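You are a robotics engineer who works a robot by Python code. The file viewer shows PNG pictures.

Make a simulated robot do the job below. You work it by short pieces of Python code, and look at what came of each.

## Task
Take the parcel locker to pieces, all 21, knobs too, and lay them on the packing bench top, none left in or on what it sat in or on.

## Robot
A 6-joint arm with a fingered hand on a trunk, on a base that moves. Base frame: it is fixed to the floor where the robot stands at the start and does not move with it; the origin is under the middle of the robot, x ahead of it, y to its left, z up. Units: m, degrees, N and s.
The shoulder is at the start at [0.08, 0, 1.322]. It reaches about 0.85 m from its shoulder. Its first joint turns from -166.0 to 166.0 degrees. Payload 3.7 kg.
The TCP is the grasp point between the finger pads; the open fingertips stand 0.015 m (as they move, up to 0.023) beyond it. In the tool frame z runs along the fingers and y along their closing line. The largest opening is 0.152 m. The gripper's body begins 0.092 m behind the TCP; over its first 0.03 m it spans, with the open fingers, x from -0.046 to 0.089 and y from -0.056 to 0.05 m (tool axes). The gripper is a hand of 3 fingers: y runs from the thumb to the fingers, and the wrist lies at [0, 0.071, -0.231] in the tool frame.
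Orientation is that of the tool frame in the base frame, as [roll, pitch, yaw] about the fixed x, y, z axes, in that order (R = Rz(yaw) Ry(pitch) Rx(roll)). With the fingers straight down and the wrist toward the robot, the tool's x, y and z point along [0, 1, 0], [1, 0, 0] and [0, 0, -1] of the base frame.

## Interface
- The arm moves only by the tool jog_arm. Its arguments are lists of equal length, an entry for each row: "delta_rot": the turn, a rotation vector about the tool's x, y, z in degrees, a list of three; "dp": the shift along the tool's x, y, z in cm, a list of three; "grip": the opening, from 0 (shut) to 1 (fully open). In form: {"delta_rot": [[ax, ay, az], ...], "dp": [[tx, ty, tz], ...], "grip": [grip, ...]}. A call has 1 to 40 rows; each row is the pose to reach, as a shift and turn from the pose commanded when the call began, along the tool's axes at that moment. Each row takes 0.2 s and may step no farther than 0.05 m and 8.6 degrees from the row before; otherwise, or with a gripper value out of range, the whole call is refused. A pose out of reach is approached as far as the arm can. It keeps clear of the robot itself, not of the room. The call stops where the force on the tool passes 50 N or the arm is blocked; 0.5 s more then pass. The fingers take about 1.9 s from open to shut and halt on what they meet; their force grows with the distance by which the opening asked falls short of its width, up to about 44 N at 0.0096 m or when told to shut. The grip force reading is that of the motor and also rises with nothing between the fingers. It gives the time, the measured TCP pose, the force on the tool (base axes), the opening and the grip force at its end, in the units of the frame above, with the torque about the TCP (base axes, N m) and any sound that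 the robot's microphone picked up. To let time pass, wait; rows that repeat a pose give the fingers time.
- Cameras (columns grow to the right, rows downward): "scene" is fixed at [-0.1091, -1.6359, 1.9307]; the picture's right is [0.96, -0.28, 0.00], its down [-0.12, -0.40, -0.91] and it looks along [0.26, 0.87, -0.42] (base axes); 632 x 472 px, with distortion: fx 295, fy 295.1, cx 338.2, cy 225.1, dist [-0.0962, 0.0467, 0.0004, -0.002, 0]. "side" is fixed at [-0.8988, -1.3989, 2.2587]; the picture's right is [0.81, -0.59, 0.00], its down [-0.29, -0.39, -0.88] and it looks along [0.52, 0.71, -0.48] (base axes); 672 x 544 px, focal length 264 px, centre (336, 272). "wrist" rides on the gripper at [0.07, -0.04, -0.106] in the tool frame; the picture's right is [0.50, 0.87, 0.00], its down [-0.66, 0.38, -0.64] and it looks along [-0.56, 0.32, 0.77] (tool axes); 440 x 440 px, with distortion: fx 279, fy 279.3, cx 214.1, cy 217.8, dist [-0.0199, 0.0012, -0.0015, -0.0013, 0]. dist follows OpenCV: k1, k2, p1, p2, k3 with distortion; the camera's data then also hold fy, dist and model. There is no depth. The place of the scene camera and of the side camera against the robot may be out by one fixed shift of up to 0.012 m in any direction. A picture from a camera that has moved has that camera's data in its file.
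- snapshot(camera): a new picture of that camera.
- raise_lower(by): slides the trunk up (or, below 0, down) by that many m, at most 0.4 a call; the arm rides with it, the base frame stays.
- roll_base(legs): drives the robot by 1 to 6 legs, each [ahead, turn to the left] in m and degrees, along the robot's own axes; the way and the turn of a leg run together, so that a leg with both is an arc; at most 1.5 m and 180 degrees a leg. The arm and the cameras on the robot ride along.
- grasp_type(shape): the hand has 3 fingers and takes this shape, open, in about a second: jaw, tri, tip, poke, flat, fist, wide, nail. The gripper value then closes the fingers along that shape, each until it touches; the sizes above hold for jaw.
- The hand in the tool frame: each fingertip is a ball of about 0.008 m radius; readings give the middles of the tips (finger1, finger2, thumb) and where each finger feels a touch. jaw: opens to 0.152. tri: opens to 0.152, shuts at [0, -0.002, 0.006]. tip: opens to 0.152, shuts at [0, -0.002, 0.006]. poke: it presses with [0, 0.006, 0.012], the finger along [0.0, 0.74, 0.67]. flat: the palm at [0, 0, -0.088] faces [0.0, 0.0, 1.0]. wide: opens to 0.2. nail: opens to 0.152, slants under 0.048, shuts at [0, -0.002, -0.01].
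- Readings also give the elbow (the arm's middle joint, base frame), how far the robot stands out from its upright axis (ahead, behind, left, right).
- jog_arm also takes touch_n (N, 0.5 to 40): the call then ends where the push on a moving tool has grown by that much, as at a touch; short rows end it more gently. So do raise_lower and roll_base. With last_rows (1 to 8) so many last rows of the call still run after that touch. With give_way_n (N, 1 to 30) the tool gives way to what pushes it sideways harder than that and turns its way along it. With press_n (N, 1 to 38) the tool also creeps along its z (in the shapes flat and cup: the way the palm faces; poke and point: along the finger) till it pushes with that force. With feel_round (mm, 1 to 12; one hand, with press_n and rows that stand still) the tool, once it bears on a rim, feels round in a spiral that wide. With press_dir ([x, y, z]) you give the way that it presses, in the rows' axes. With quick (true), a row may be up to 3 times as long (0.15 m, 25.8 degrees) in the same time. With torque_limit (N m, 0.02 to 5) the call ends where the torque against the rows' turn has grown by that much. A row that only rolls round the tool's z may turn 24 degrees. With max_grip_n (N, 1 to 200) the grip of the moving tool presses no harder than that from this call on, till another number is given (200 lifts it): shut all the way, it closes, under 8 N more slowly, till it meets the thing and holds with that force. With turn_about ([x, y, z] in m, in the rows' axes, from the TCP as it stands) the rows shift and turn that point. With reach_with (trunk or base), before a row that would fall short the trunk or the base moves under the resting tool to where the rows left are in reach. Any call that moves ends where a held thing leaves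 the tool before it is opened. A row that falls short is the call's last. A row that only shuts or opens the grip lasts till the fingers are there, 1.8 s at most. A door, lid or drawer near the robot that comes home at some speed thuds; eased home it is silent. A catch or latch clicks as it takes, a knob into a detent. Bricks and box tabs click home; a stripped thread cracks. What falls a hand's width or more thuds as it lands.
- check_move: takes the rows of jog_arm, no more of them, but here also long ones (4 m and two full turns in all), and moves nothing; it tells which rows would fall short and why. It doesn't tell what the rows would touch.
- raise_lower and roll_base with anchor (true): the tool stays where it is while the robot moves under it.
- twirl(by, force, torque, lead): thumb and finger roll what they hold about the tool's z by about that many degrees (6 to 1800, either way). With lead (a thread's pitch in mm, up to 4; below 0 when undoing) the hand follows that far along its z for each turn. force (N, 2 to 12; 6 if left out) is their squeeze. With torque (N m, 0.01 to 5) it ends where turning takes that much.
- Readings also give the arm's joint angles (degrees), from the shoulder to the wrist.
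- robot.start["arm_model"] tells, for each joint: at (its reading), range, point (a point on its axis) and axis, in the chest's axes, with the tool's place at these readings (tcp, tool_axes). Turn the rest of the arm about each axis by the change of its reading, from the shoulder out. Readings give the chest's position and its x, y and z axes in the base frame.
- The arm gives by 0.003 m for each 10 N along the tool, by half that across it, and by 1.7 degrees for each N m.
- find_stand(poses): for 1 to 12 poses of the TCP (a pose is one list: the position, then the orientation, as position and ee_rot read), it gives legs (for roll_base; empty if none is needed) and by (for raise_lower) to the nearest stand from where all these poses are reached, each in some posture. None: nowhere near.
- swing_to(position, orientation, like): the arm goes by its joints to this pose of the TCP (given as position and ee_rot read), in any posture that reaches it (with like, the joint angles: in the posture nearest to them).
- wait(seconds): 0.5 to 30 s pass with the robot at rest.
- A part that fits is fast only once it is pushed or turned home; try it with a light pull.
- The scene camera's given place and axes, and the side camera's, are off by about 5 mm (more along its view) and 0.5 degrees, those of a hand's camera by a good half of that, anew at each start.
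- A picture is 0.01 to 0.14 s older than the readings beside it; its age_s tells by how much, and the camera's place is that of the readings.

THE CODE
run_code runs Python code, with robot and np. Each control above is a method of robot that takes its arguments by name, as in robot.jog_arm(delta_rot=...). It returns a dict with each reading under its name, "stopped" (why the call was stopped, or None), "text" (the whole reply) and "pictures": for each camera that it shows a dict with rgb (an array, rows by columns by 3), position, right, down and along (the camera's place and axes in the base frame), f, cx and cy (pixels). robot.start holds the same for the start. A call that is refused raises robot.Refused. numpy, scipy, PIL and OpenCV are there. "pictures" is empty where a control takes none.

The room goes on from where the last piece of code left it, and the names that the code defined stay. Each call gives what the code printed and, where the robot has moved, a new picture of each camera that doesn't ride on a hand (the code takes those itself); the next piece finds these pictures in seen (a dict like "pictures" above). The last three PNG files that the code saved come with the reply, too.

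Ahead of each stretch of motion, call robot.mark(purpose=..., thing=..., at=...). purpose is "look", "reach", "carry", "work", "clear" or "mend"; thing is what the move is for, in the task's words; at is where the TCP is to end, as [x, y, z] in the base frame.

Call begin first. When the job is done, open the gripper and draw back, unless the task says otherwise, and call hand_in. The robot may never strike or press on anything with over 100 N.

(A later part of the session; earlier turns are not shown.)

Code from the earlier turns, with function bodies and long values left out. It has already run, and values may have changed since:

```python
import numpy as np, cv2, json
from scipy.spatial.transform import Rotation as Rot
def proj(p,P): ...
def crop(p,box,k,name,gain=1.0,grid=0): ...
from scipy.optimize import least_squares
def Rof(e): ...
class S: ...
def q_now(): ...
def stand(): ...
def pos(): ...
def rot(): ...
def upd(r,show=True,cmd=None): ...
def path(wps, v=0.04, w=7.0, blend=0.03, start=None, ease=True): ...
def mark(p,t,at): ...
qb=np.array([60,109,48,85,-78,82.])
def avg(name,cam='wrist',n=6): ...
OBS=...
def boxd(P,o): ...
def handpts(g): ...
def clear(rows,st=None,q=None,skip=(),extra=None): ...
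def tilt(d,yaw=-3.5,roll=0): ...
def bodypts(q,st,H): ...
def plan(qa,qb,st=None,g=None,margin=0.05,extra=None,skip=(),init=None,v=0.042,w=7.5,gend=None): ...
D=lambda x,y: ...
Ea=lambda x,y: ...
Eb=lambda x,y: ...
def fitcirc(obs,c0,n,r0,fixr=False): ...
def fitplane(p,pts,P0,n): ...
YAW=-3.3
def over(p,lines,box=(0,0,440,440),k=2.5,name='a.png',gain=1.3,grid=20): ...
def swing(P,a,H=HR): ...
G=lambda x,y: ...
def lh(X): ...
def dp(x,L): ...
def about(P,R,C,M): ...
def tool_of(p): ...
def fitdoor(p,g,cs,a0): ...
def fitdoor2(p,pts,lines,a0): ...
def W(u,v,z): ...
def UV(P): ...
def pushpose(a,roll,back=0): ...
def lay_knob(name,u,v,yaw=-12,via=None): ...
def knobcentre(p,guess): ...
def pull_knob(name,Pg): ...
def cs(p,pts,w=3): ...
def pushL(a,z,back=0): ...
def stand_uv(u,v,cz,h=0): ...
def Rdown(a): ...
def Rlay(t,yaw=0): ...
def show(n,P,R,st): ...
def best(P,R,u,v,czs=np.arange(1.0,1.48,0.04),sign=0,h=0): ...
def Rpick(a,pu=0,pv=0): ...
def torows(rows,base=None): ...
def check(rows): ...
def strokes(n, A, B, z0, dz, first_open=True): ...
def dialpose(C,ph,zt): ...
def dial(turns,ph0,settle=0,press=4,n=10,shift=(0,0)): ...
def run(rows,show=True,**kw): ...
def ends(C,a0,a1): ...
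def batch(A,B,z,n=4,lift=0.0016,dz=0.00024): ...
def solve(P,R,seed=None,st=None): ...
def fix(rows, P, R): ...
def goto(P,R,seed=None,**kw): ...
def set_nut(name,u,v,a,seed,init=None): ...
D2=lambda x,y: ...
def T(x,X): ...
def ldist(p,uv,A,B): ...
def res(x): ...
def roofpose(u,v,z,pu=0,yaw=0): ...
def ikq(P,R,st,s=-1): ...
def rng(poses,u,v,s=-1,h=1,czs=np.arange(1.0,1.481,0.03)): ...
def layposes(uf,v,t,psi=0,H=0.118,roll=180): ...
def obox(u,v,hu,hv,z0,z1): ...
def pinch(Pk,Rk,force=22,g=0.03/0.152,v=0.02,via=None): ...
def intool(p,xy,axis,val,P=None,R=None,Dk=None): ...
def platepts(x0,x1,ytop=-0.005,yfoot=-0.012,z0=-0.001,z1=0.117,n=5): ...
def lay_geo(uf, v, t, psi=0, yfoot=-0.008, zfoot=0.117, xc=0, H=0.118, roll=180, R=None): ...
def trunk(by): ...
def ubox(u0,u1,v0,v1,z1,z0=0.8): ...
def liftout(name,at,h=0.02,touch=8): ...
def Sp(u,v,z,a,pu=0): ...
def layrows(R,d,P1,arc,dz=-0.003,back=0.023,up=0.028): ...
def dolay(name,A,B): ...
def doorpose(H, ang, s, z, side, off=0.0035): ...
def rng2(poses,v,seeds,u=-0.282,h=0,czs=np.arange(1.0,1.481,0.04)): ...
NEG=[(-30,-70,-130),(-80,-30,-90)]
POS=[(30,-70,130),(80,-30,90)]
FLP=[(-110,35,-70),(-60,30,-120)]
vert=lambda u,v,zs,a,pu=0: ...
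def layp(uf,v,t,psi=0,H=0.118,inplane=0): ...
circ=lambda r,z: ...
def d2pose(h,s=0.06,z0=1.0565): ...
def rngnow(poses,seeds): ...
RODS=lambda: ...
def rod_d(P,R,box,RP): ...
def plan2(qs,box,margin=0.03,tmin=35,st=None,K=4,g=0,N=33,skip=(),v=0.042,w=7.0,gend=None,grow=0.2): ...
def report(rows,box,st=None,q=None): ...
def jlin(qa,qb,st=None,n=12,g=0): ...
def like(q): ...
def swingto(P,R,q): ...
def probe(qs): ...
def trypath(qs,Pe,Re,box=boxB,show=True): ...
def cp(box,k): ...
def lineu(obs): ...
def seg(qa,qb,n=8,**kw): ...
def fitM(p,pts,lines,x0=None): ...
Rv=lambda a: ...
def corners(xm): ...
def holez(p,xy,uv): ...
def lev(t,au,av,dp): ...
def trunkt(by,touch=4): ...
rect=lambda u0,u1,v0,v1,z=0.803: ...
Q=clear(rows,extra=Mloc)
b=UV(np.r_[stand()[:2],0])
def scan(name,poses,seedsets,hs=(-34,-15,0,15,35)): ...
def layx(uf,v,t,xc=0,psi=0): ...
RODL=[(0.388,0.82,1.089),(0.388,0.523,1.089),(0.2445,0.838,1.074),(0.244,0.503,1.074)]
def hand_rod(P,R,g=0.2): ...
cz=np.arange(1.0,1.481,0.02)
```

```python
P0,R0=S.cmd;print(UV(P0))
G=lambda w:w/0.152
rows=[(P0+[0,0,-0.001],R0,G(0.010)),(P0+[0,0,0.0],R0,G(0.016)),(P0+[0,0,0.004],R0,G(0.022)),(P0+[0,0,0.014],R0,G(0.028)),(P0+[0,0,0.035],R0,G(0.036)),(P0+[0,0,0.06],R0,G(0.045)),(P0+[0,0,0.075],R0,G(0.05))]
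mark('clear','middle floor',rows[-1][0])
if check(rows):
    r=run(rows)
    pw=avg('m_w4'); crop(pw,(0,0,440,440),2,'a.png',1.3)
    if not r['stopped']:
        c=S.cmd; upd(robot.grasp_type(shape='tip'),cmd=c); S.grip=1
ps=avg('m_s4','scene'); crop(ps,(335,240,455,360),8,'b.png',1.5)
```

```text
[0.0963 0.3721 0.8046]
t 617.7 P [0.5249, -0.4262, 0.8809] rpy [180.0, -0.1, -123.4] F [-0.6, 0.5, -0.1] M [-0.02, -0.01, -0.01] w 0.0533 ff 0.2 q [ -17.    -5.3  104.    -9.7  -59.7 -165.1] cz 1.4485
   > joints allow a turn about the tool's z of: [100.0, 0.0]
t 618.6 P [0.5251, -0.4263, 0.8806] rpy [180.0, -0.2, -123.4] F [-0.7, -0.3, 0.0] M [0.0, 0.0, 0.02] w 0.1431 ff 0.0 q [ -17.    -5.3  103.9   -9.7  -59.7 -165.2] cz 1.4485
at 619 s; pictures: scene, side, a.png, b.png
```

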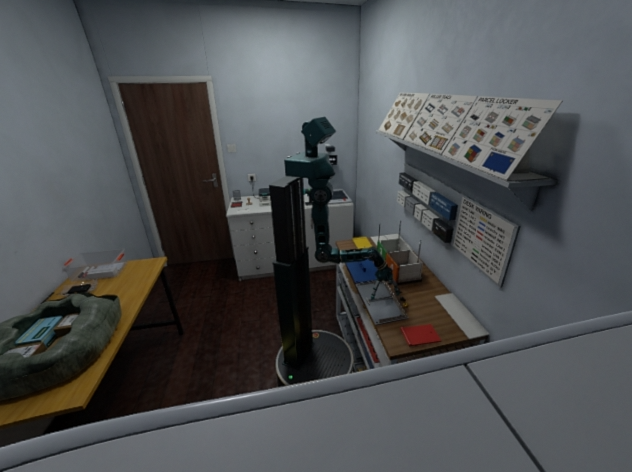

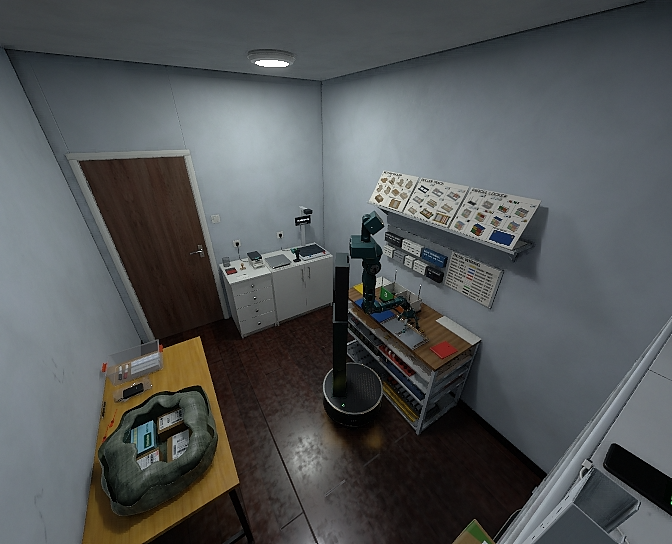

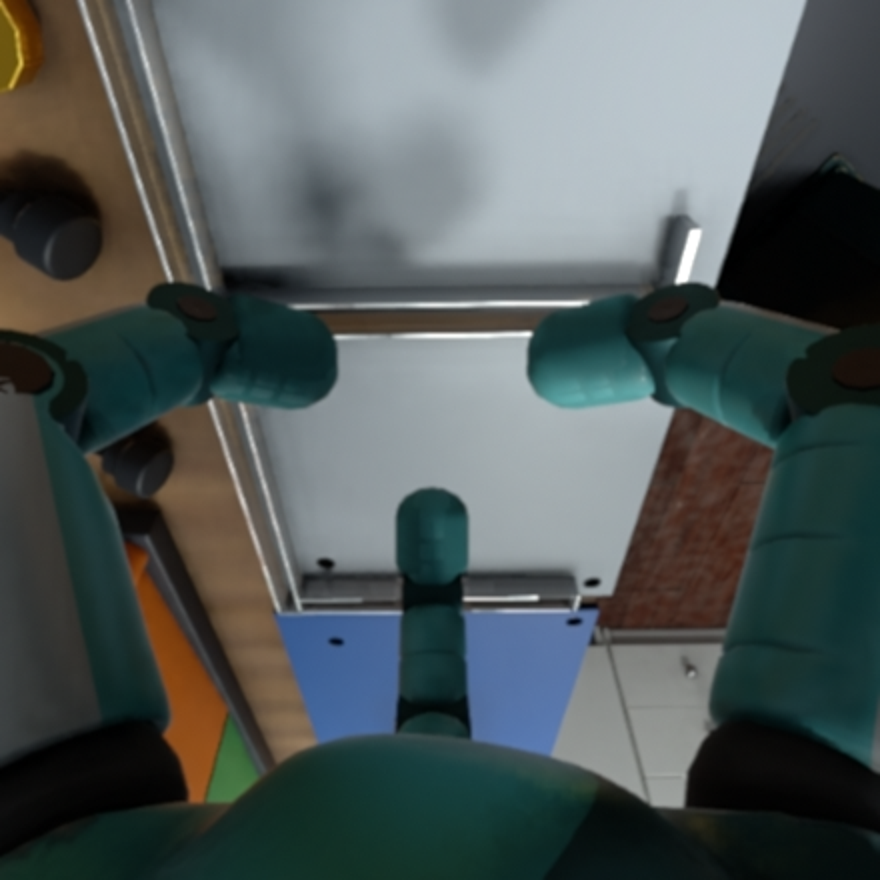

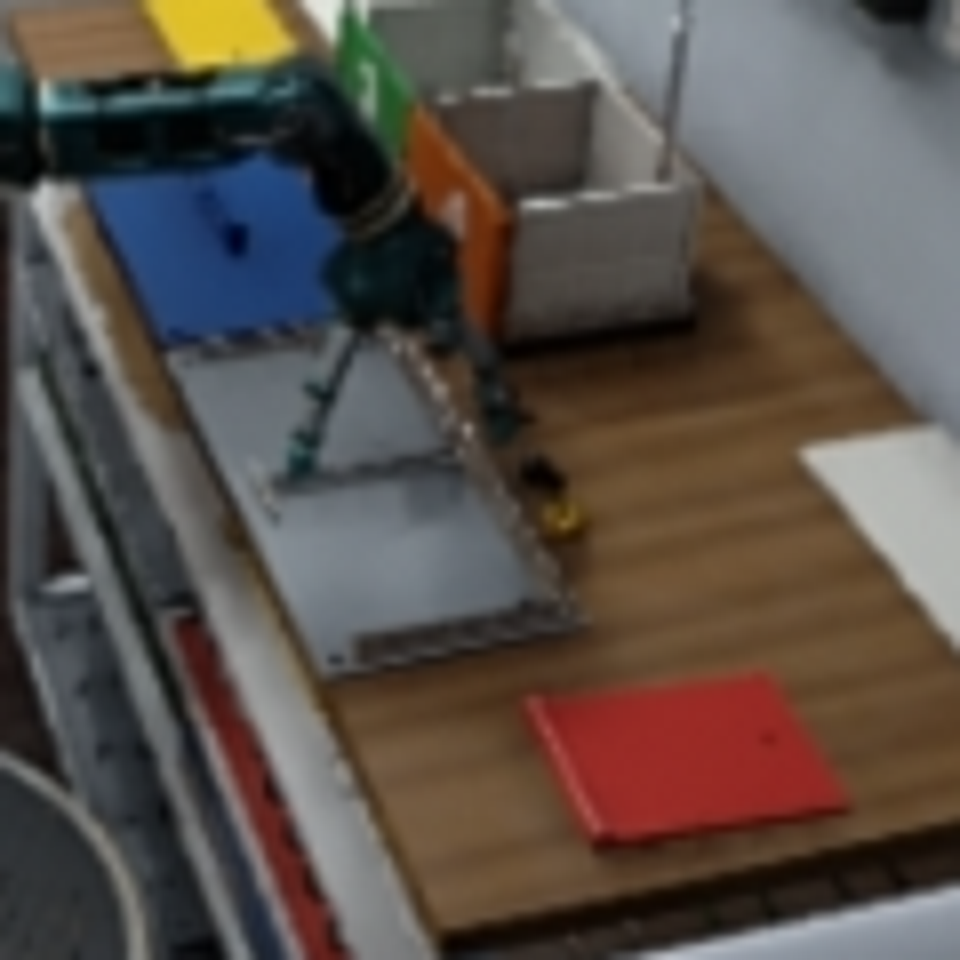

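```python
OBS.pop('lower',None)
OBS['base']=ubox(.233,.422,.492,.849,0.824)
OBS['B']=ubox(.405,.410,.50,.841,0.942)
OBS['Sl']=ubox(.259,.403,.836,.841,0.942)
OBS['Sm']=ubox(.259,.403,.6685,.6735,0.942)
OBS['Sr']=ubox(.259,.403,.5005,.5055,0.942)
OBS['d3']=ubox(.237,.253,.672,.846,0.940)
OBS['d4']=ubox(.236,.252,.495,.670,0.940)
OBS['M']=ubox(0.0,.187,.202,.56,0.819)
OBS['knR']=ubox(.195,.245,.285,.47,0.823)
OBS['knL']=ubox(.195,.245,.87,.96,0.823)
OBS['door1']=ubox(.143,.26,.972,1.15,0.816)
stN=stand_uv(b[0],b[1],stand()[3],35)
Pmid=W(0.285,0.64,1.158);Rmid=Rdown(95)
for h in(-34,-15,0,15,35):
    print(h,ikq(Pmid,Rmid,stand_uv(b[0],b[1],stand()[3],h)))
print(ikq(W(0.35,0.671,1.158),Rdown(90),stN))
qb=solve(Pmid,Rmid,[-55,45,70,-40,-100,-90])
rows,QQ=plan2([q_now(),qb],None,margin=0.04,g=0.6,gend=G(0.03),tmin=60)
rows=fix(rows,Pmid,Rmid)
Q=clear(rows)
for (P,R,g),q in zip(rows,Q[1:]):print(np.round(UV(P),3),round(g,2),q.round())
print(check(rows))
```

```text
-34 x0.056[-58, 56, 64, -48, -115, -98]
-15 x0.068[-37, 53, 72, -50, -115, -103]
0 x0.068[-20, 51, 76, -51, -115, -106]
15 x0.063[-3, 51, 77, -50, -115, -109]
35 x0.048[20, 51, 76, -49, -115, -110]
[19, 69, 34, -41, -111, -87]
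Traceback (most recent call last):
  File "code191", line 18, in <module>
    qb=solve(Pmid,Rmid,[-55,45,70,-40,-100,-90])
  File "code77", line 3, in solve
    assert e<1e-3,('no ik',q.round(0),e);return q
           ^^^^^^
AssertionError: ('no ik', array([ -58.,   56.,   64.,  -48., -115.,  -98.]), np.float64(0.05649539148124275))
at 619 s; pictures: none, as the robot has not moved
```

```python
Pmid=W(0.345,0.671,1.14);Rmid=Rpick(90,15)
for h in(-34,-15,0,15,35):
    print(h,ikq(Pmid,Rmid,stand_uv(b[0],b[1],stand()[3],h)))
qb=solve(Pmid,Rmid,[-55,45,70,-40,-100,-90])
rows,QQ=plan2([q_now(),qb],None,margin=0.04,g=0.6,gend=G(0.03),tmin=55)
rows=fix(rows,Pmid,Rmid)
Q=clear(rows)
for (P,R,g),q in zip(rows,Q[1:]):print(np.round(UV(P),3),round(g,2),q.round())
print(check(rows))
```

```text
-34 [-60, 58, 53, -46, -112, -76]
-15 [-40, 54, 63, -47, -114, -81]
0 [-23, 52, 68, -48, -115, -85]
15 [-6, 51, 70, -47, -114, -87]
35 [17, 51, 69, -46, -112, -88]
rows 24 maxerr 0.0001 maxstep [ 5.  9. 11.  8.  5.  9.] margin [104.  63.  28. 115.   3.   7.] end [ -60.   58.   53.  -46. -112.  -76.]
  clearance {'bench': (0.058, 3), 'shelf': (0.076, 12), 'boxes': (0.095, 4), 'rodRR': (0.043, 6), 'rodFR': (0.035, 3), 'base': (0.116, 3), 'Sr': (0.087, 3), 'd4': (0.065, 3), 'M': (0.039, 3), 'knR': (0.045, 6)}
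[0.103 0.366 0.879] 0.98 [ -18.   -3.  101.  -14.  -60. -165.]
[0.121 0.362 0.888] 0.91 [ -23.    0.   98.  -22.  -63. -162.]
[0.139 0.384 0.915] 0.85 [ -28.    2.  103.  -24.  -68. -157.]
[0.15  0.411 0.943] 0.81 [ -30.    2.  108.  -22.  -72. -153.]
[0.161 0.436 0.973] 0.78 [ -31.    3.  114.  -20.  -77. -150.]
[0.175 0.459 1.004] 0.74 [ -32.    6.  117.  -17.  -82. -148.]
[0.194 0.475 1.035] 0.71 [ -34.   10.  119.  -15.  -87. -148.]
[0.219 0.485 1.065] 0.68 [ -35.   17.  117.  -15.  -91. -149.]
[0.248 0.489 1.092] 0.64 [ -36.   25.  111.  -16.  -95. -151.]
[0.277 0.491 1.119] 0.61 [ -37.   33.  103.  -20.  -98. -151.]
[0.305 0.497 1.147] 0.57 [ -39.   42.   92.  -25. -101. -149.]
[0.32  0.508 1.163] 0.54 [ -42.   48.   83.  -31. -102. -144.]
[0.329 0.521 1.167] 0.51 [ -44.   52.   76.  -35. -104. -137.]
[0.333 0.535 1.165] 0.49 [ -46.   54.   71.  -39. -105. -129.]
[0.336 0.549 1.158] 0.47 [ -47.   54.   68.  -42. -106. -121.]
[0.338 0.562 1.148] 0.45 [ -49.   54.   65.  -44. -107. -113.]
[0.34  0.574 1.136] 0.43 [ -51.   54.   64.  -46. -107. -104.]
[0.34  0.585 1.124] 0.41 [ -53.   53.   62.  -47. -108.  -95.]
[0.34  0.595 1.111] 0.39 [ -54.   51.   62.  -48. -109.  -87.]
[0.339 0.606 1.1  ] 0.36 [ -56.   50.   62.  -49. -110.  -78.]
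[0.338 0.619 1.09 ] 0.33 [ -58.   48.   61.  -49. -111.  -69.]
[0.34  0.649 1.104] 0.25 [ -60.   52.   58.  -47. -112.  -66.]
[0.344 0.666 1.13 ] 0.21 [ -60.   57.   54.  -46. -112.  -73.]
[0.345 0.671 1.14 ] 0.2 [ -60.   58.   53.  -46. -112.  -76.]
True
at 619 s; pictures: scene, side
```

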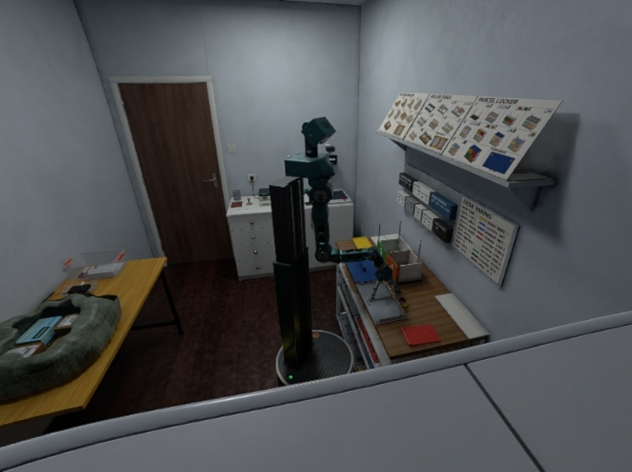

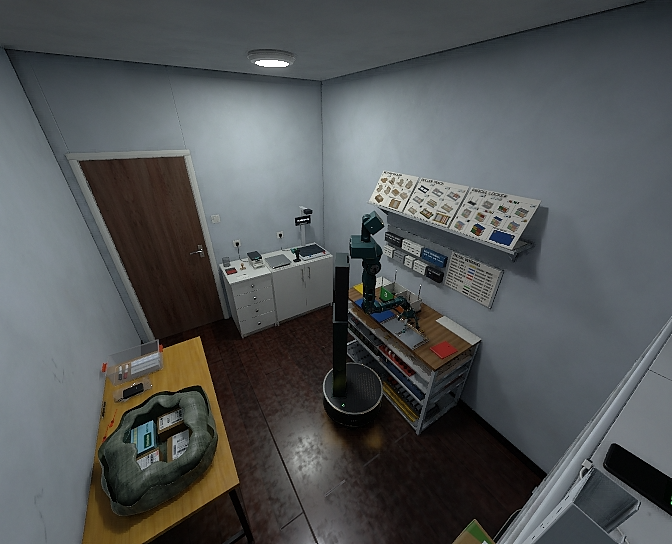

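```python
Pmid=W(0.345,0.671,1.125);Rmid=Rpick(90,22)
for h in(-34,0,35):
    print(h,ikq(Pmid,Rmid,stand_uv(b[0],b[1],stand()[3],h)))
rows=path([(W(0.135,0.49,1.0),Rpick(132,14),0.55),(W(0.215,0.62,1.095),Rpick(105,27),G(0.03)),(Pmid,Rmid,G(0.03))],v=0.04,blend=0.06)
Q=clear(rows)
for (P,R,g),q in zip(rows,Q[1:]):print(np.round(UV(P),3),round(g,2),q.round())
print(check(rows))
```

```text
-34 [-62, 51, 63, -48, -109, -73]
0 [-24, 45, 76, -49, -111, -81]
35 [16, 45, 77, -48, -108, -85]
rows 14 maxerr 0.0001 maxstep [ 7.  9. 15.  6.  7. 10.] margin [ 99.  60.  24. 108.   3.  13.] end [ -62.   51.   63.  -48. -109.  -73.]
  clearance {'bench': (0.078, 0), 'boxes': (0.108, 4), 'rodFR': (0.042, 6), 'Sr': (0.105, 6), 'd4': (0.088, 6), 'M': (0.059, 0), 'knR': (0.064, 6)}
[0.101 0.387 0.895] 0.94 [ -20.   -6.  107.  -13.  -62. -159.]
[0.11  0.413 0.922] 0.84 [ -26.   -6.  113.  -18.  -67. -149.]
[0.118 0.439 0.948] 0.74 [ -32.   -6.  118.  -24.  -72. -140.]
[0.127 0.465 0.974] 0.65 [ -39.   -5.  121.  -30.  -78. -132.]
[0.139 0.491 0.998] 0.56 [ -46.   -2.  123.  -36.  -85. -124.]
[0.153 0.518 1.02 ] 0.47 [ -51.    2.  123.  -42.  -92. -118.]
[0.169 0.545 1.041] 0.4 [ -56.    6.  121.  -46.  -97. -111.]
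[0.186 0.573 1.06 ] 0.33 [ -60.   12.  119.  -51. -103. -105.]
[0.205 0.599 1.079] 0.26 [ -63.   17.  114.  -54. -107. -100.]
[0.231 0.621 1.095] 0.21 [ -65.   24.  107.  -56. -110.  -94.]
[0.263 0.639 1.106] 0.2 [ -64.   31.   97.  -55. -111.  -89.]
[0.297 0.652 1.114] 0.2 [ -63.   39.   85.  -53. -112.  -84.]
[0.331 0.666 1.122] 0.2 [ -62.   48.   70.  -50. -111.  -77.]
[0.345 0.671 1.125] 0.2 [ -62.   51.   63.  -48. -109.  -73.]
True
at 619 s; pictures: scene, side
```

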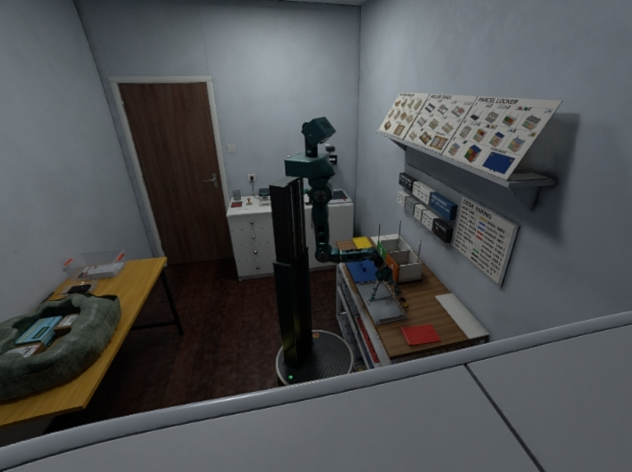

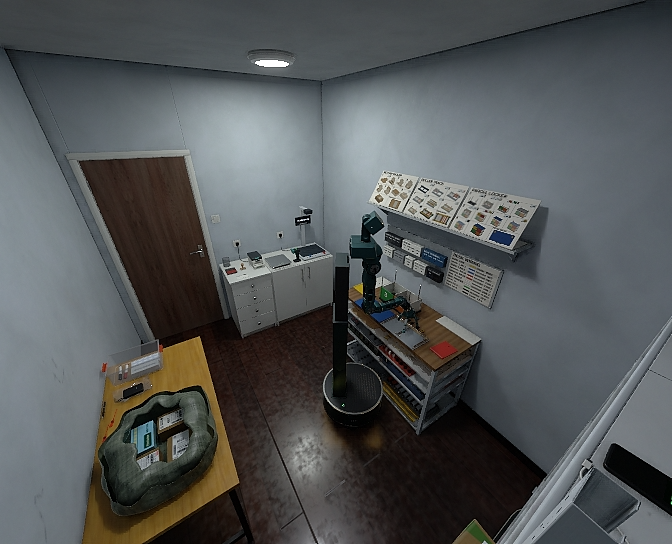

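```python
rows=path([(W(0.122,0.49,1.0),Rpick(132,14),0.55),(W(0.205,0.62,1.092),Rpick(105,29),G(0.03)),(Pmid,Rmid,G(0.03))],v=0.038,blend=0.06)
Q=clear(rows)
mark('reach','lower middle wall',W(0.357,0.671,0.937))
if check(rows):
    r=run(rows)
    if not r['stopped']:
        c=S.cmd
        r=robot.roll_base(legs=[[0,69]],anchor=True);upd(r);print(r['text']);print(pos()-c[0],UV(np.r_[stand()[:2],0]),stand()[2]-YAW)
pw=avg('sm_w0'); crop(pw,(0,0,440,440),2,'a.png',1.3)
```

```text
rows 15 maxerr 0.0001 maxstep [ 7.  8. 14.  6.  6. 10.] margin [ 98.  59.  21. 107.   3.  12.] end [ -62.   51.   63.  -48. -109.  -73.]
  clearance {'bench': (0.077, 0), 'boxes': (0.108, 4), 'rodFR': (0.052, 6), 'Sr': (0.113, 6), 'd4': (0.096, 6), 'M': (0.058, 0), 'knR': (0.064, 6)}
t 622.3 P [0.7892, -0.1421, 1.1274] rpy [179.8, 22.0, 176.7] F [-0.3, 0.0, 0.5] M [0.0, 0.0, 0.01] w 0.0299 ff 0.0 q [ -62.1   51.4   63.3  -48.1 -109.8  -73.2] cz 1.4485
   > joints allow a turn about the tool's z of: [10.0, -100.0]
t 632.6 P [0.7918, -0.1566, 1.1257] rpy [179.5, 22.0, 175.3] F [0.2, 0.8, 0.1] M [-0.01, -0.01, 0.01] w 0.0299 ff 0.0 q [  16.1   44.6   77.6  -47.3 -108.8  -84.7] cz 1.4485
time: 632.6
position: [0.7918, -0.1566, 1.1257]
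ee_rot: [179.5, 22.0, 175.3]
force: [0.2, 0.8, 0.1]
moment: [-0.01, -0.01, 0.01]
width: 0.0299
finger_force: 0.0
shape: tip
fingertips: [[0.0201, 0.0105, 0.0061], [-0.0196, 0.0111, 0.006], [-0.0001, -0.0229, 0.0056]]
joint angles: [16.1, 44.6, 0.0, 77.6, -47.3, -108.8, -84.7]
elbow: [0.4773, -0.1405, 1.2322]
trunk travel left (down, up): [-0.81, 0.03]
robot x, y, heading: [0.1525, -0.244, 30.2]
stands out: [0.649, 0.268, 0.304, 0.304]
chest position: [0.1511, -0.2442, 1.4485]
chest axes: [[0.8641, 0.5034, -0.0001], [-0.5034, 0.8641, 0.0001], [0.0001, 0.0, 1.0]]
[ 0.0027 -0.0146  0.0007] [-0.2846  0.5325  0.    ] 33.5
at 633 s; pictures: scene, side, a.png
```

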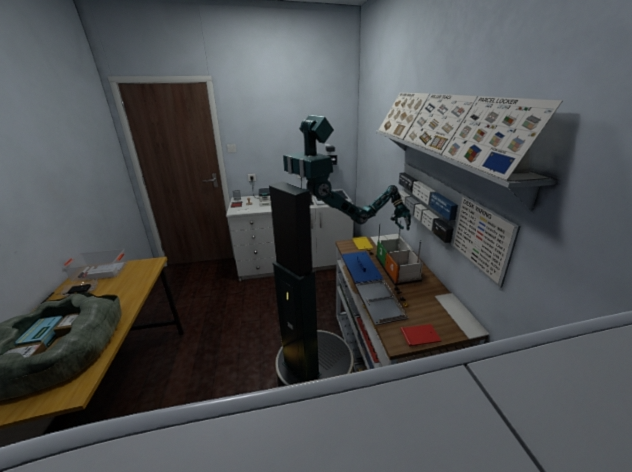

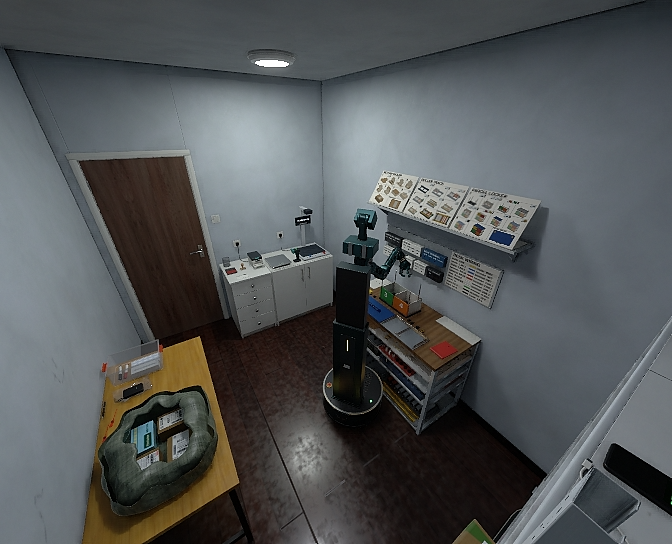

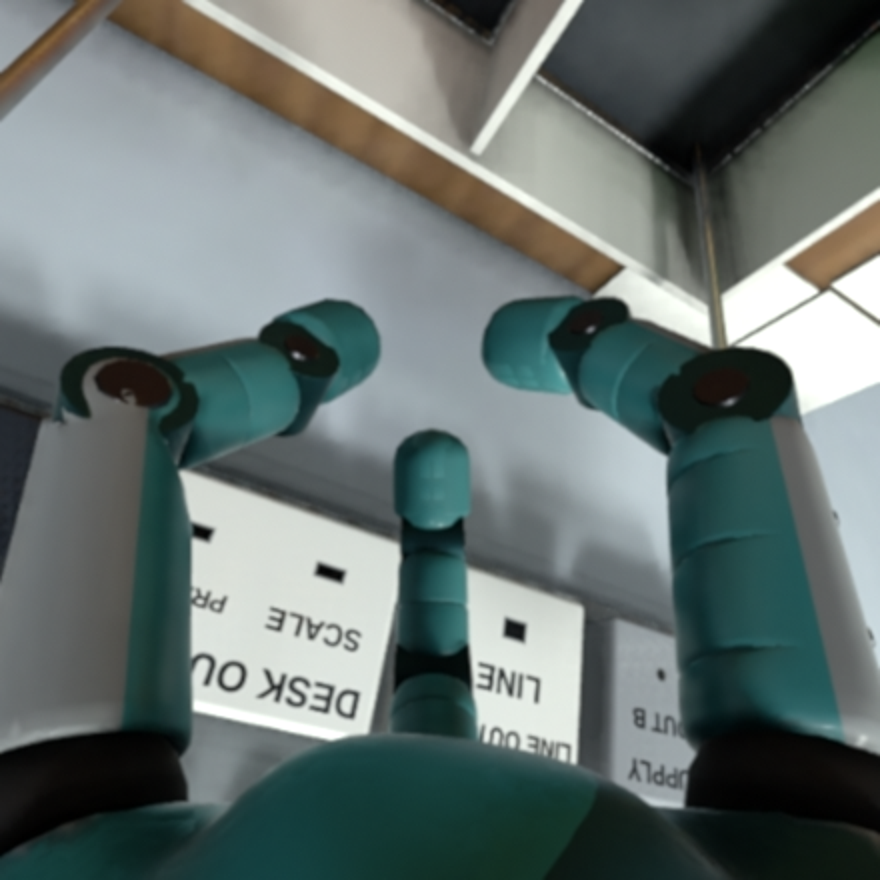

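```python
b=UV(np.r_[stand()[:2],0])
r=trunk(-0.145)
pw=avg('sm_w1')
Lw=lambda u0,v0,u1,v1,z=0.942:[W(u0,v0,z),W(u1,v1,z)]
over(pw,[Lw(.259,.671,.403,.671),Lw(.4075,.50,.4075,.841),Lw(.259,.8387,.403,.8387),[W(.388,.82,.83),W(.388,.82,1.089)],[W(.388,.523,.83),W(.388,.523,1.089)]],k=2)
print(UV(pos()))
```

```text
t 635.0 P [0.7925, -0.1571, 0.9808] rpy [179.5, 22.0, 175.3] F [0.6, -0.2, -1.2] M [-0.01, -0.02, 0.0] w 0.0299 ff 0.0 q [  16.1   44.7   77.5  -47.3 -108.8  -84.7] cz 1.3046
[0.3493 0.6561 0.9808]
at 635 s; pictures: scene, side, a.png
```

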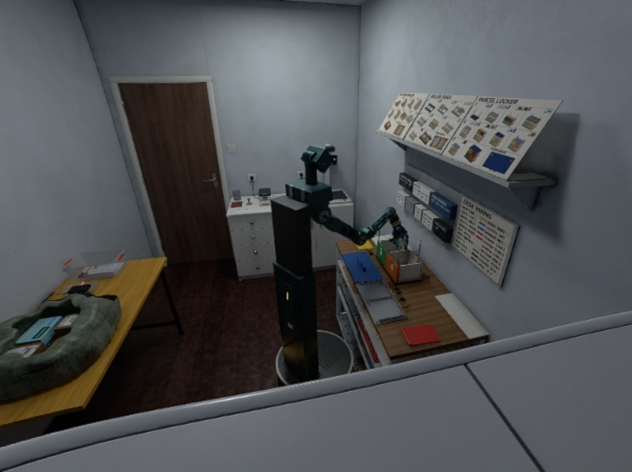

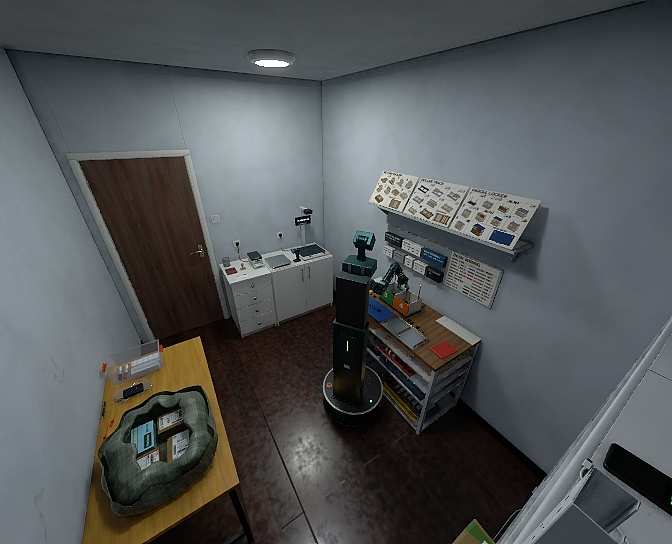

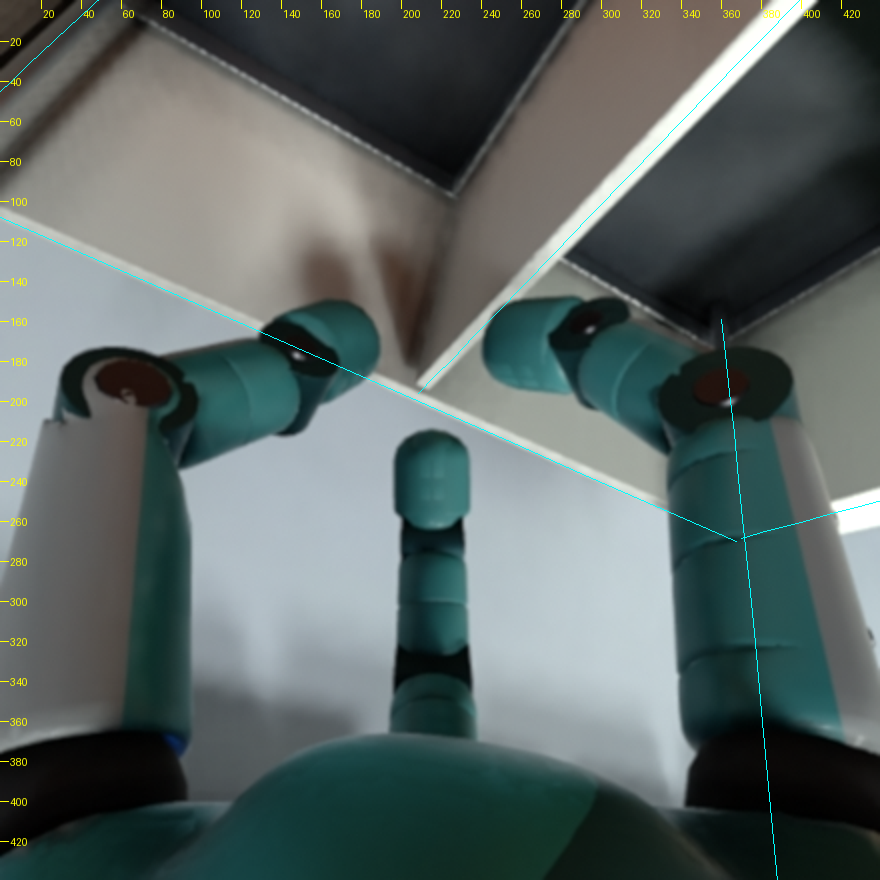

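```python
Pk=W(0.357,0.674,0.9365);Rk=Rpick(90,5)
r=pinch(Pk,Rk,force=26,via=[(W(0.356,0.673,0.963),Rpick(90,8),G(0.03))])
print(UV(pos()))
if r and not r['stopped'] and r['finger_force']>15:
    r=liftout('lower middle wall',W(0.29,0.96,0.823),h=0.022)
pw=avg('sm_w2');crop(pw,(0,0,440,440),2,'a.png',1.3)
```

```text
rows 8 maxerr 0.0002 maxstep [ 0.  5. 13.  2.  3.  3.] margin [147.  63.  34. 118.   6.  87.] end [  17.   61.   36.  -40. -102.  -78.]
t 637.9 P [0.7999, -0.1391, 0.9356] rpy [179.9, 5.1, 176.6] F [-0.1, 0.3, 0.0] M [0.02, 0.0, 0.0] w 0.0069 ff 26.2 q [  16.5   60.6   36.6  -40.6 -102.5  -78.4] cz 1.3045
   > mean force: [-0.29, -0.15, 0.25]
   > touch: [[0.0044, 0.0005, 0.0061], -, [0.0004, -0.0075, 0.006]]
   > joints allow a turn about the tool's z of: [10.0, -90.0]
   tips [[0.0068, 0.0027, 0.0062], [-0.0059, 0.0041, 0.0038], [-0.0002, -0.0136, 0.0055]]
[0.3557 0.6745 0.9356]
t 639.8 P [0.7995, -0.1402, 0.9573] rpy [179.9, 5.1, 176.6] F [-0.4, 0.0, -0.9] M [0.04, -0.02, -0.01] w 0.0074 ff 26.0 q [  16.6   60.7   41.1  -41.4 -105.9  -81.6] cz 1.3045
   > touch: [[0.0029, 0.0001, 0.0051], -, [0.0, -0.0085, 0.006]]
   > joints allow a turn about the tool's z of: [10.0, -90.0]
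   tips [[0.0046, 0.0033, 0.0051], [-0.006, 0.0035, 0.0029], [0.0001, -0.0131, 0.0054]]
at 640 s; pictures: scene, side, a.png
```

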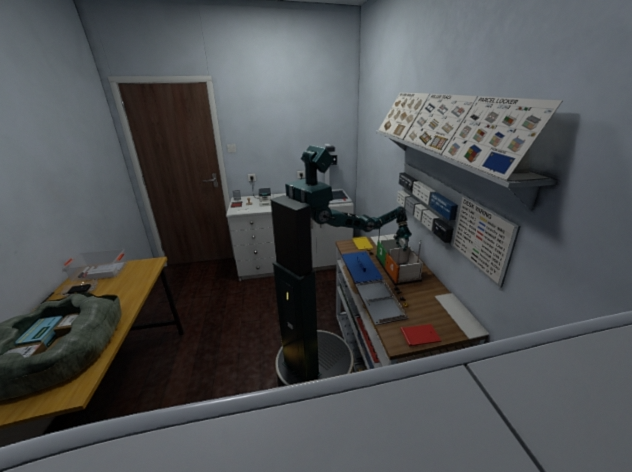

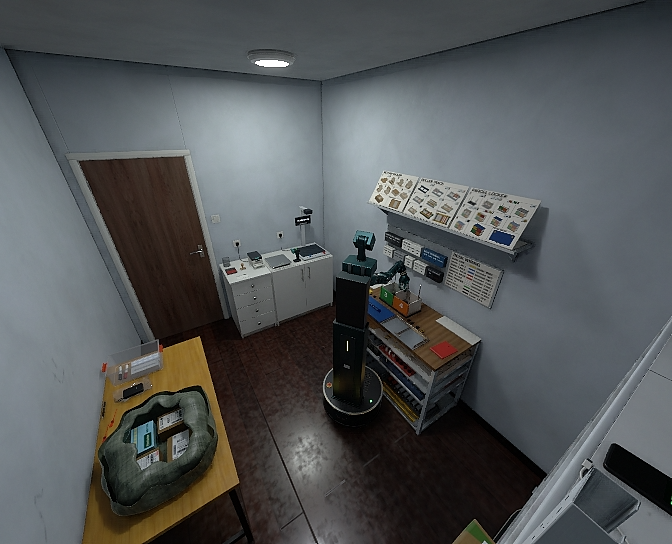

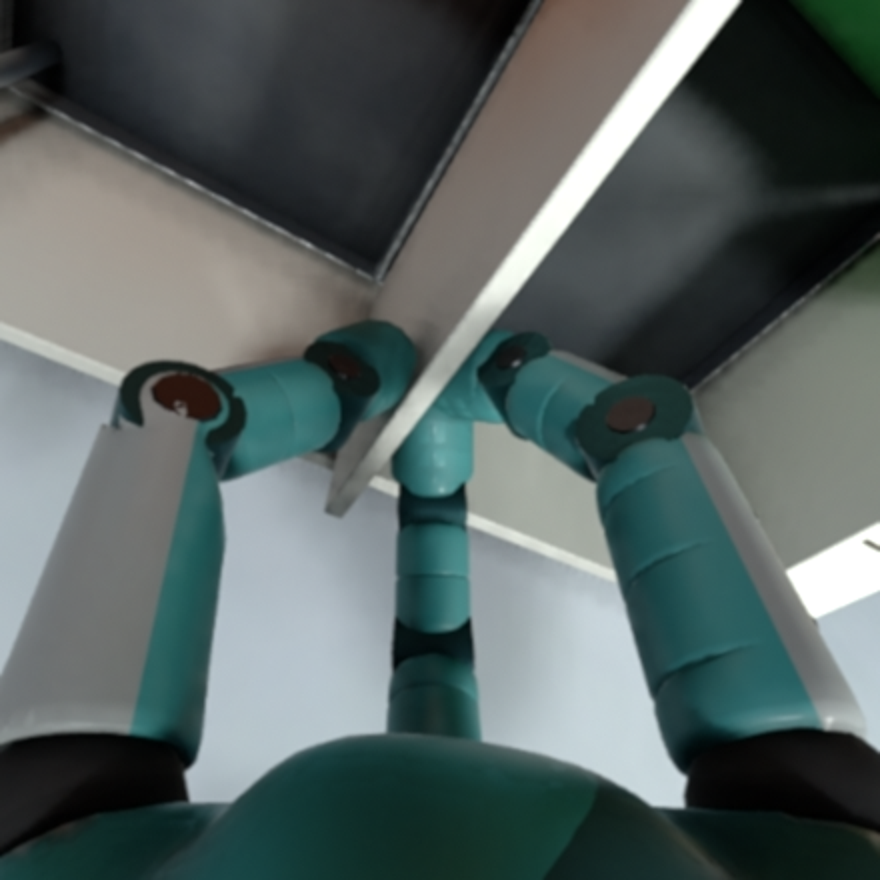

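```python
r=trunkt(0.125,touch=6) if False else trunk(0.125)
print(r['fingertips'],UV(pos()))
pw=avg('sm_w3');crop(pw,(0,0,440,440),2,'a.png',1.3,grid=20)
ps=avg('sm_s3','scene'); crop(ps,(350,190,470,300),8,'b.png',1.3)
```

```text
t 641.8 P [0.8015, -0.1393, 1.0803] rpy [179.9, 5.1, 176.7] F [-0.1, -0.5, -0.1] M [0.02, -0.04, 0.02] w 0.0074 ff 26.4 q [  16.5   60.7   41.2  -41.4 -106.   -81.6] cz 1.4281
   > touch: [[0.003, 0.0002, 0.0048], -, [-0.0001, -0.0087, 0.0056]]
[[0.0046, 0.0033, 0.0051], [-0.006, 0.0035, 0.0029], [0.0001, -0.0131, 0.0054]] [0.3573 0.6744 1.0803]
at 642 s; pictures: scene, side, a.png, b.png
```

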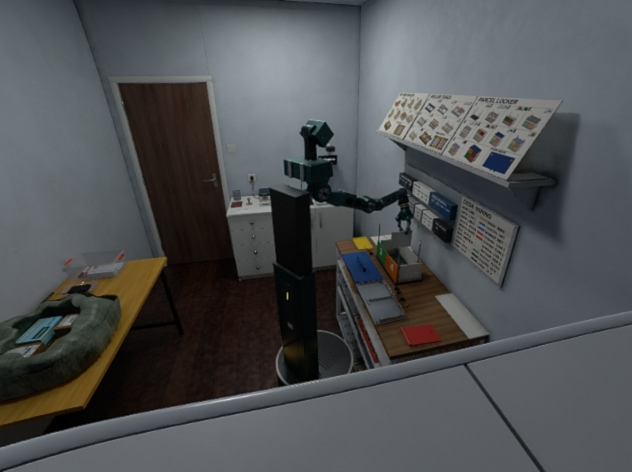

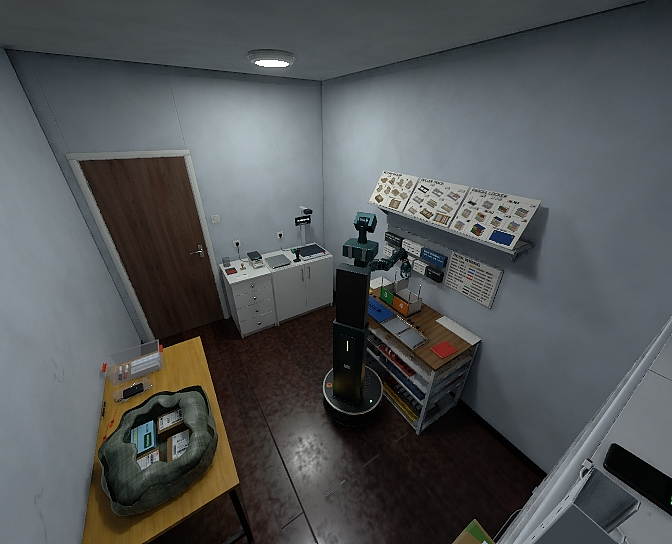

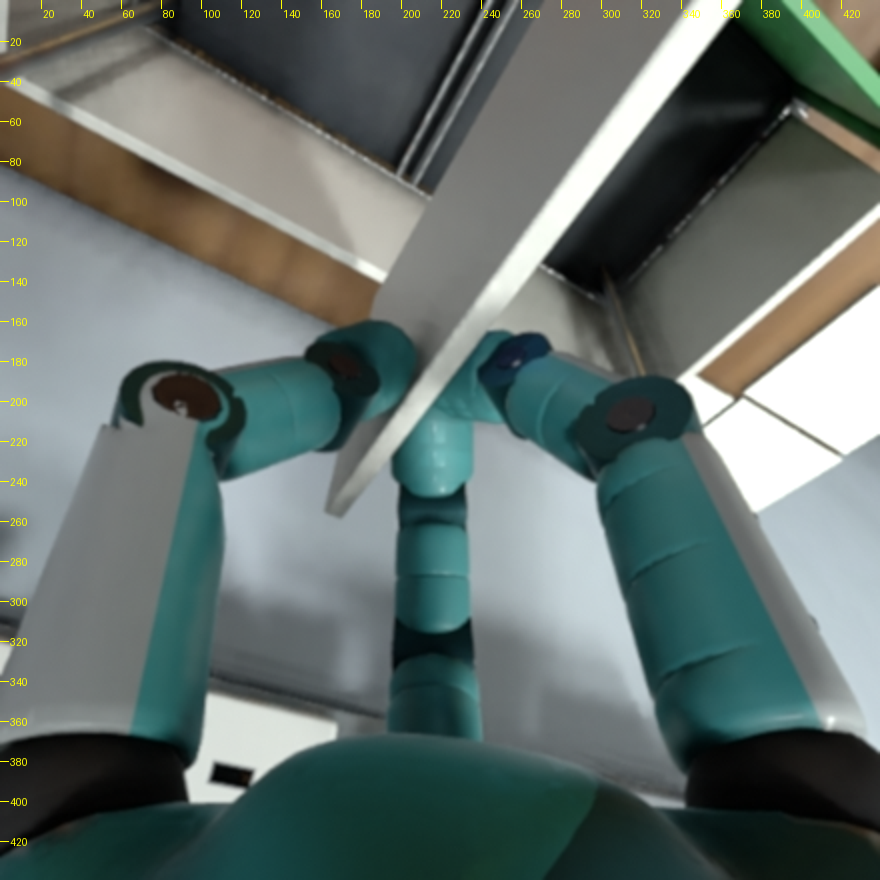

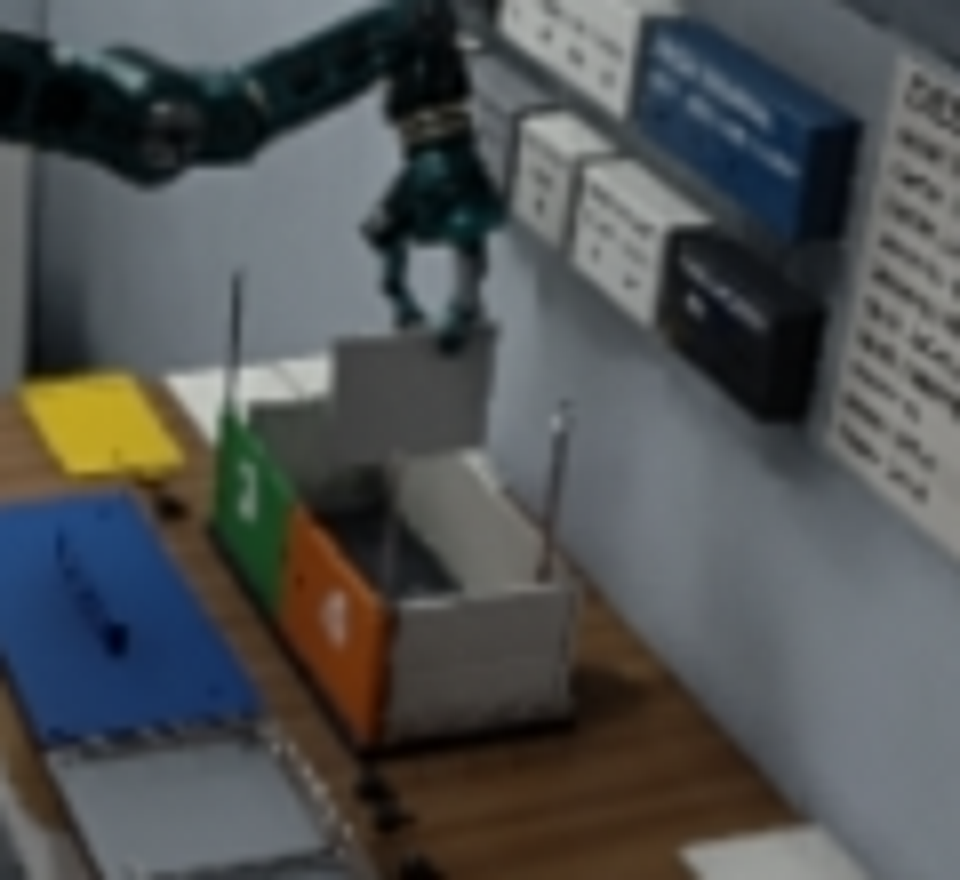

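```python
def fitplate(p,pts,lines,C,Rp,prior=0.02):
    # plate frame: origin top-edge middle, x along width, y thickness (thumb side -), z down.  C,Rp: first guess (world)
    def TT(x,X): return np.array(X,float)@(Rp@Rot.from_rotvec(x[3:]).as_matrix()).T+C+Rp@x[:3]
    def res(x):
        e=[]
        for X,uv in pts:e+=list(proj(p,TT(x,X))[0]-D2(*uv))
        for L,uvs in lines:
            A,B=TT(x,L);e+=[ldist(p,D2(*uv),A,B) for uv in uvs]
        return np.r_[e,x[:3]/0.003,x[3:]/0.1]
    f=least_squares(res,np.zeros(6));x=f.x
    C2=C+Rp@x[:3];R2=Rp@Rot.from_rotvec(x[3:]).as_matrix()
    print('shift',x[:3].round(4),'rot',np.degrees(x[3:]).round(1),'res',f.fun[:-6].round(1))
    return rot().T@(C2-pos()),rot().T@R2
def platebox(Cl,Rl,w,H=0.118,th=0.005,nx=7,nz=4):
    return np.array([Cl+Rl@[x,y,z] for x in np.linspace(-w/2,w/2,nx) for y in(-th/2,th/2) for z in np.linspace(0,H,nz)])
w2=0.072;h=0.0025
Rp0=Rdown(90);C00=W(0.331,0.671,0.942)+(pos()-W(0.3557,0.6745,0.9356))
pts=[([-w2,-h,0],(327,511)),([-w2,h,0],(342,518))]
lines=[([[-w2,-h,0],[w2,-h,0]],[(688,0),(572,165),(470,305)]),([[-w2,h,0],[w2,h,0]],[(742,0),(620,165),(500,320)]),([[-w2,-h,.118],[w2,-h,.118]],[(522,0),(430,198),(385,275)])]
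Cl,Rl=fitplate(pw,pts,lines,C00,Rp0)
print(Cl.round(4),np.degrees(Rot.from_matrix(Rl).as_rotvec()).round(1))
def wire(Cl,Rl,w,H=0.118,h=0.0025,P=None,R=None):
    P=pos() if P is None else P;R=rot() if R is None else R
    f=lambda X:P+R@(Cl+Rl@np.array(X))
    return [[f([-w/2,y,0]),f([w/2,y,0]),f([w/2,y,H]),f([-w/2,y,H]),f([-w/2,y,0])] for y in(-h,h)]
over(pw,wire(Cl,Rl,0.144),k=2)
```

```text
shift [-0.0034 -0.0035 -0.0069] rot [ 0.3  8.  -3.6] res [ 0.1  0.6  0.7 -0.3 -0.6 -0.4 -1.6 -0.1  1.6  1.6 -1.7  2.  -0.3]
[ 0.0201 -0.0069 -0.0152] [ 0.2 13.1 -3.6]
at 642 s; pictures: a.png
```

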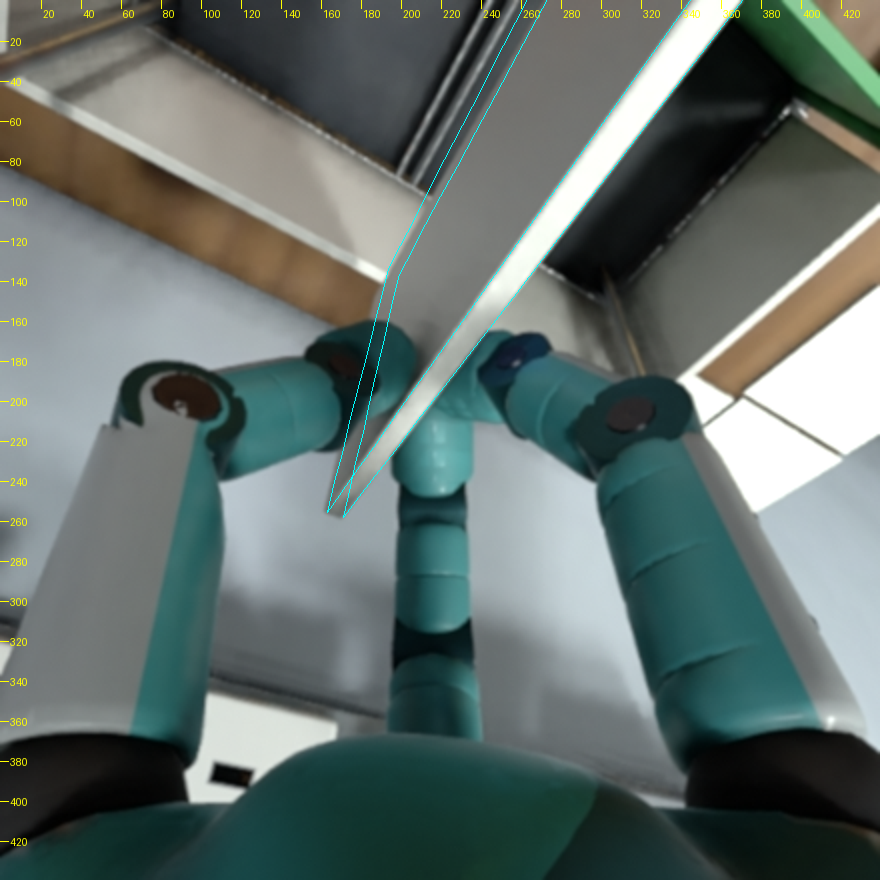

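```python
def fitplate(p,pts,lines,C,Rp,ypinch=-0.005):
    def TT(x,X): return np.array(X,float)@(Rp@Rot.from_rotvec(x[3:]).as_matrix()).T+C+Rp@x[:3]
    Pp=pos()+rot()@[0,ypinch,0.0055];l0=Rp.T@(Pp-C)
    def res(x):
        e=[]
        for X,uv in pts:e+=list(proj(p,TT(x,X))[0]-D2(*uv))
        for L,uvs in lines:
            A,B=TT(x,L);e+=[ldist(p,D2(*uv),A,B) for uv in uvs]
        l=(Rp@Rot.from_rotvec(x[3:]).as_matrix()).T@(Pp-C-Rp@x[:3])
        return np.r_[e,(l[0]-l0[0])/0.001,l[1]/0.0007,(l[2]-l0[2])/0.001,x[3:]/0.15]
    f=least_squares(res,np.zeros(6));x=f.x
    C2=C+Rp@x[:3];R2=Rp@Rot.from_rotvec(x[3:]).as_matrix()
    print('shift',x[:3].round(4),'rot',np.degrees(x[3:]).round(1),'res',f.fun.round(1))
    return rot().T@(C2-pos()),rot().T@R2
lines2=lines+[([[-w2,-h,0],[-w2,-h,.118]],[(337,457),(372,305)])]
Cl,Rl=fitplate(pw,pts,lines2,C00,Rp0)
print(Cl.round(4),np.degrees(Rot.from_matrix(Rl).as_rotvec()).round(1))
over(pw,wire(Cl,Rl,0.144),box=(140,0,380,270),k=3.5)
print(np.round([UV(X) for X in wire(Cl,Rl,0.144)[0]],3))
```

```text
shift [-0.002  -0.0024 -0.0037] rot [ 0.6  4.9 -2.4] res [-0.2  0.4  0.4 -0.4 -1.3 -0.9 -1.8  0.5  2.2  2.1 -2.2  2.6  1.  -1.1 -1.3  0.8  0.1  1.6  0.1  0.6 -0.3]
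[ 0.0217 -0.0059 -0.0121] [ 0.6 10.  -2.4]
[[0.406 0.669 1.084]
 [0.263 0.663 1.097]
 [0.253 0.661 0.979]
 [0.396 0.667 0.967]
 [0.406 0.669 1.084]]
at 642 s; pictures: a.png
```

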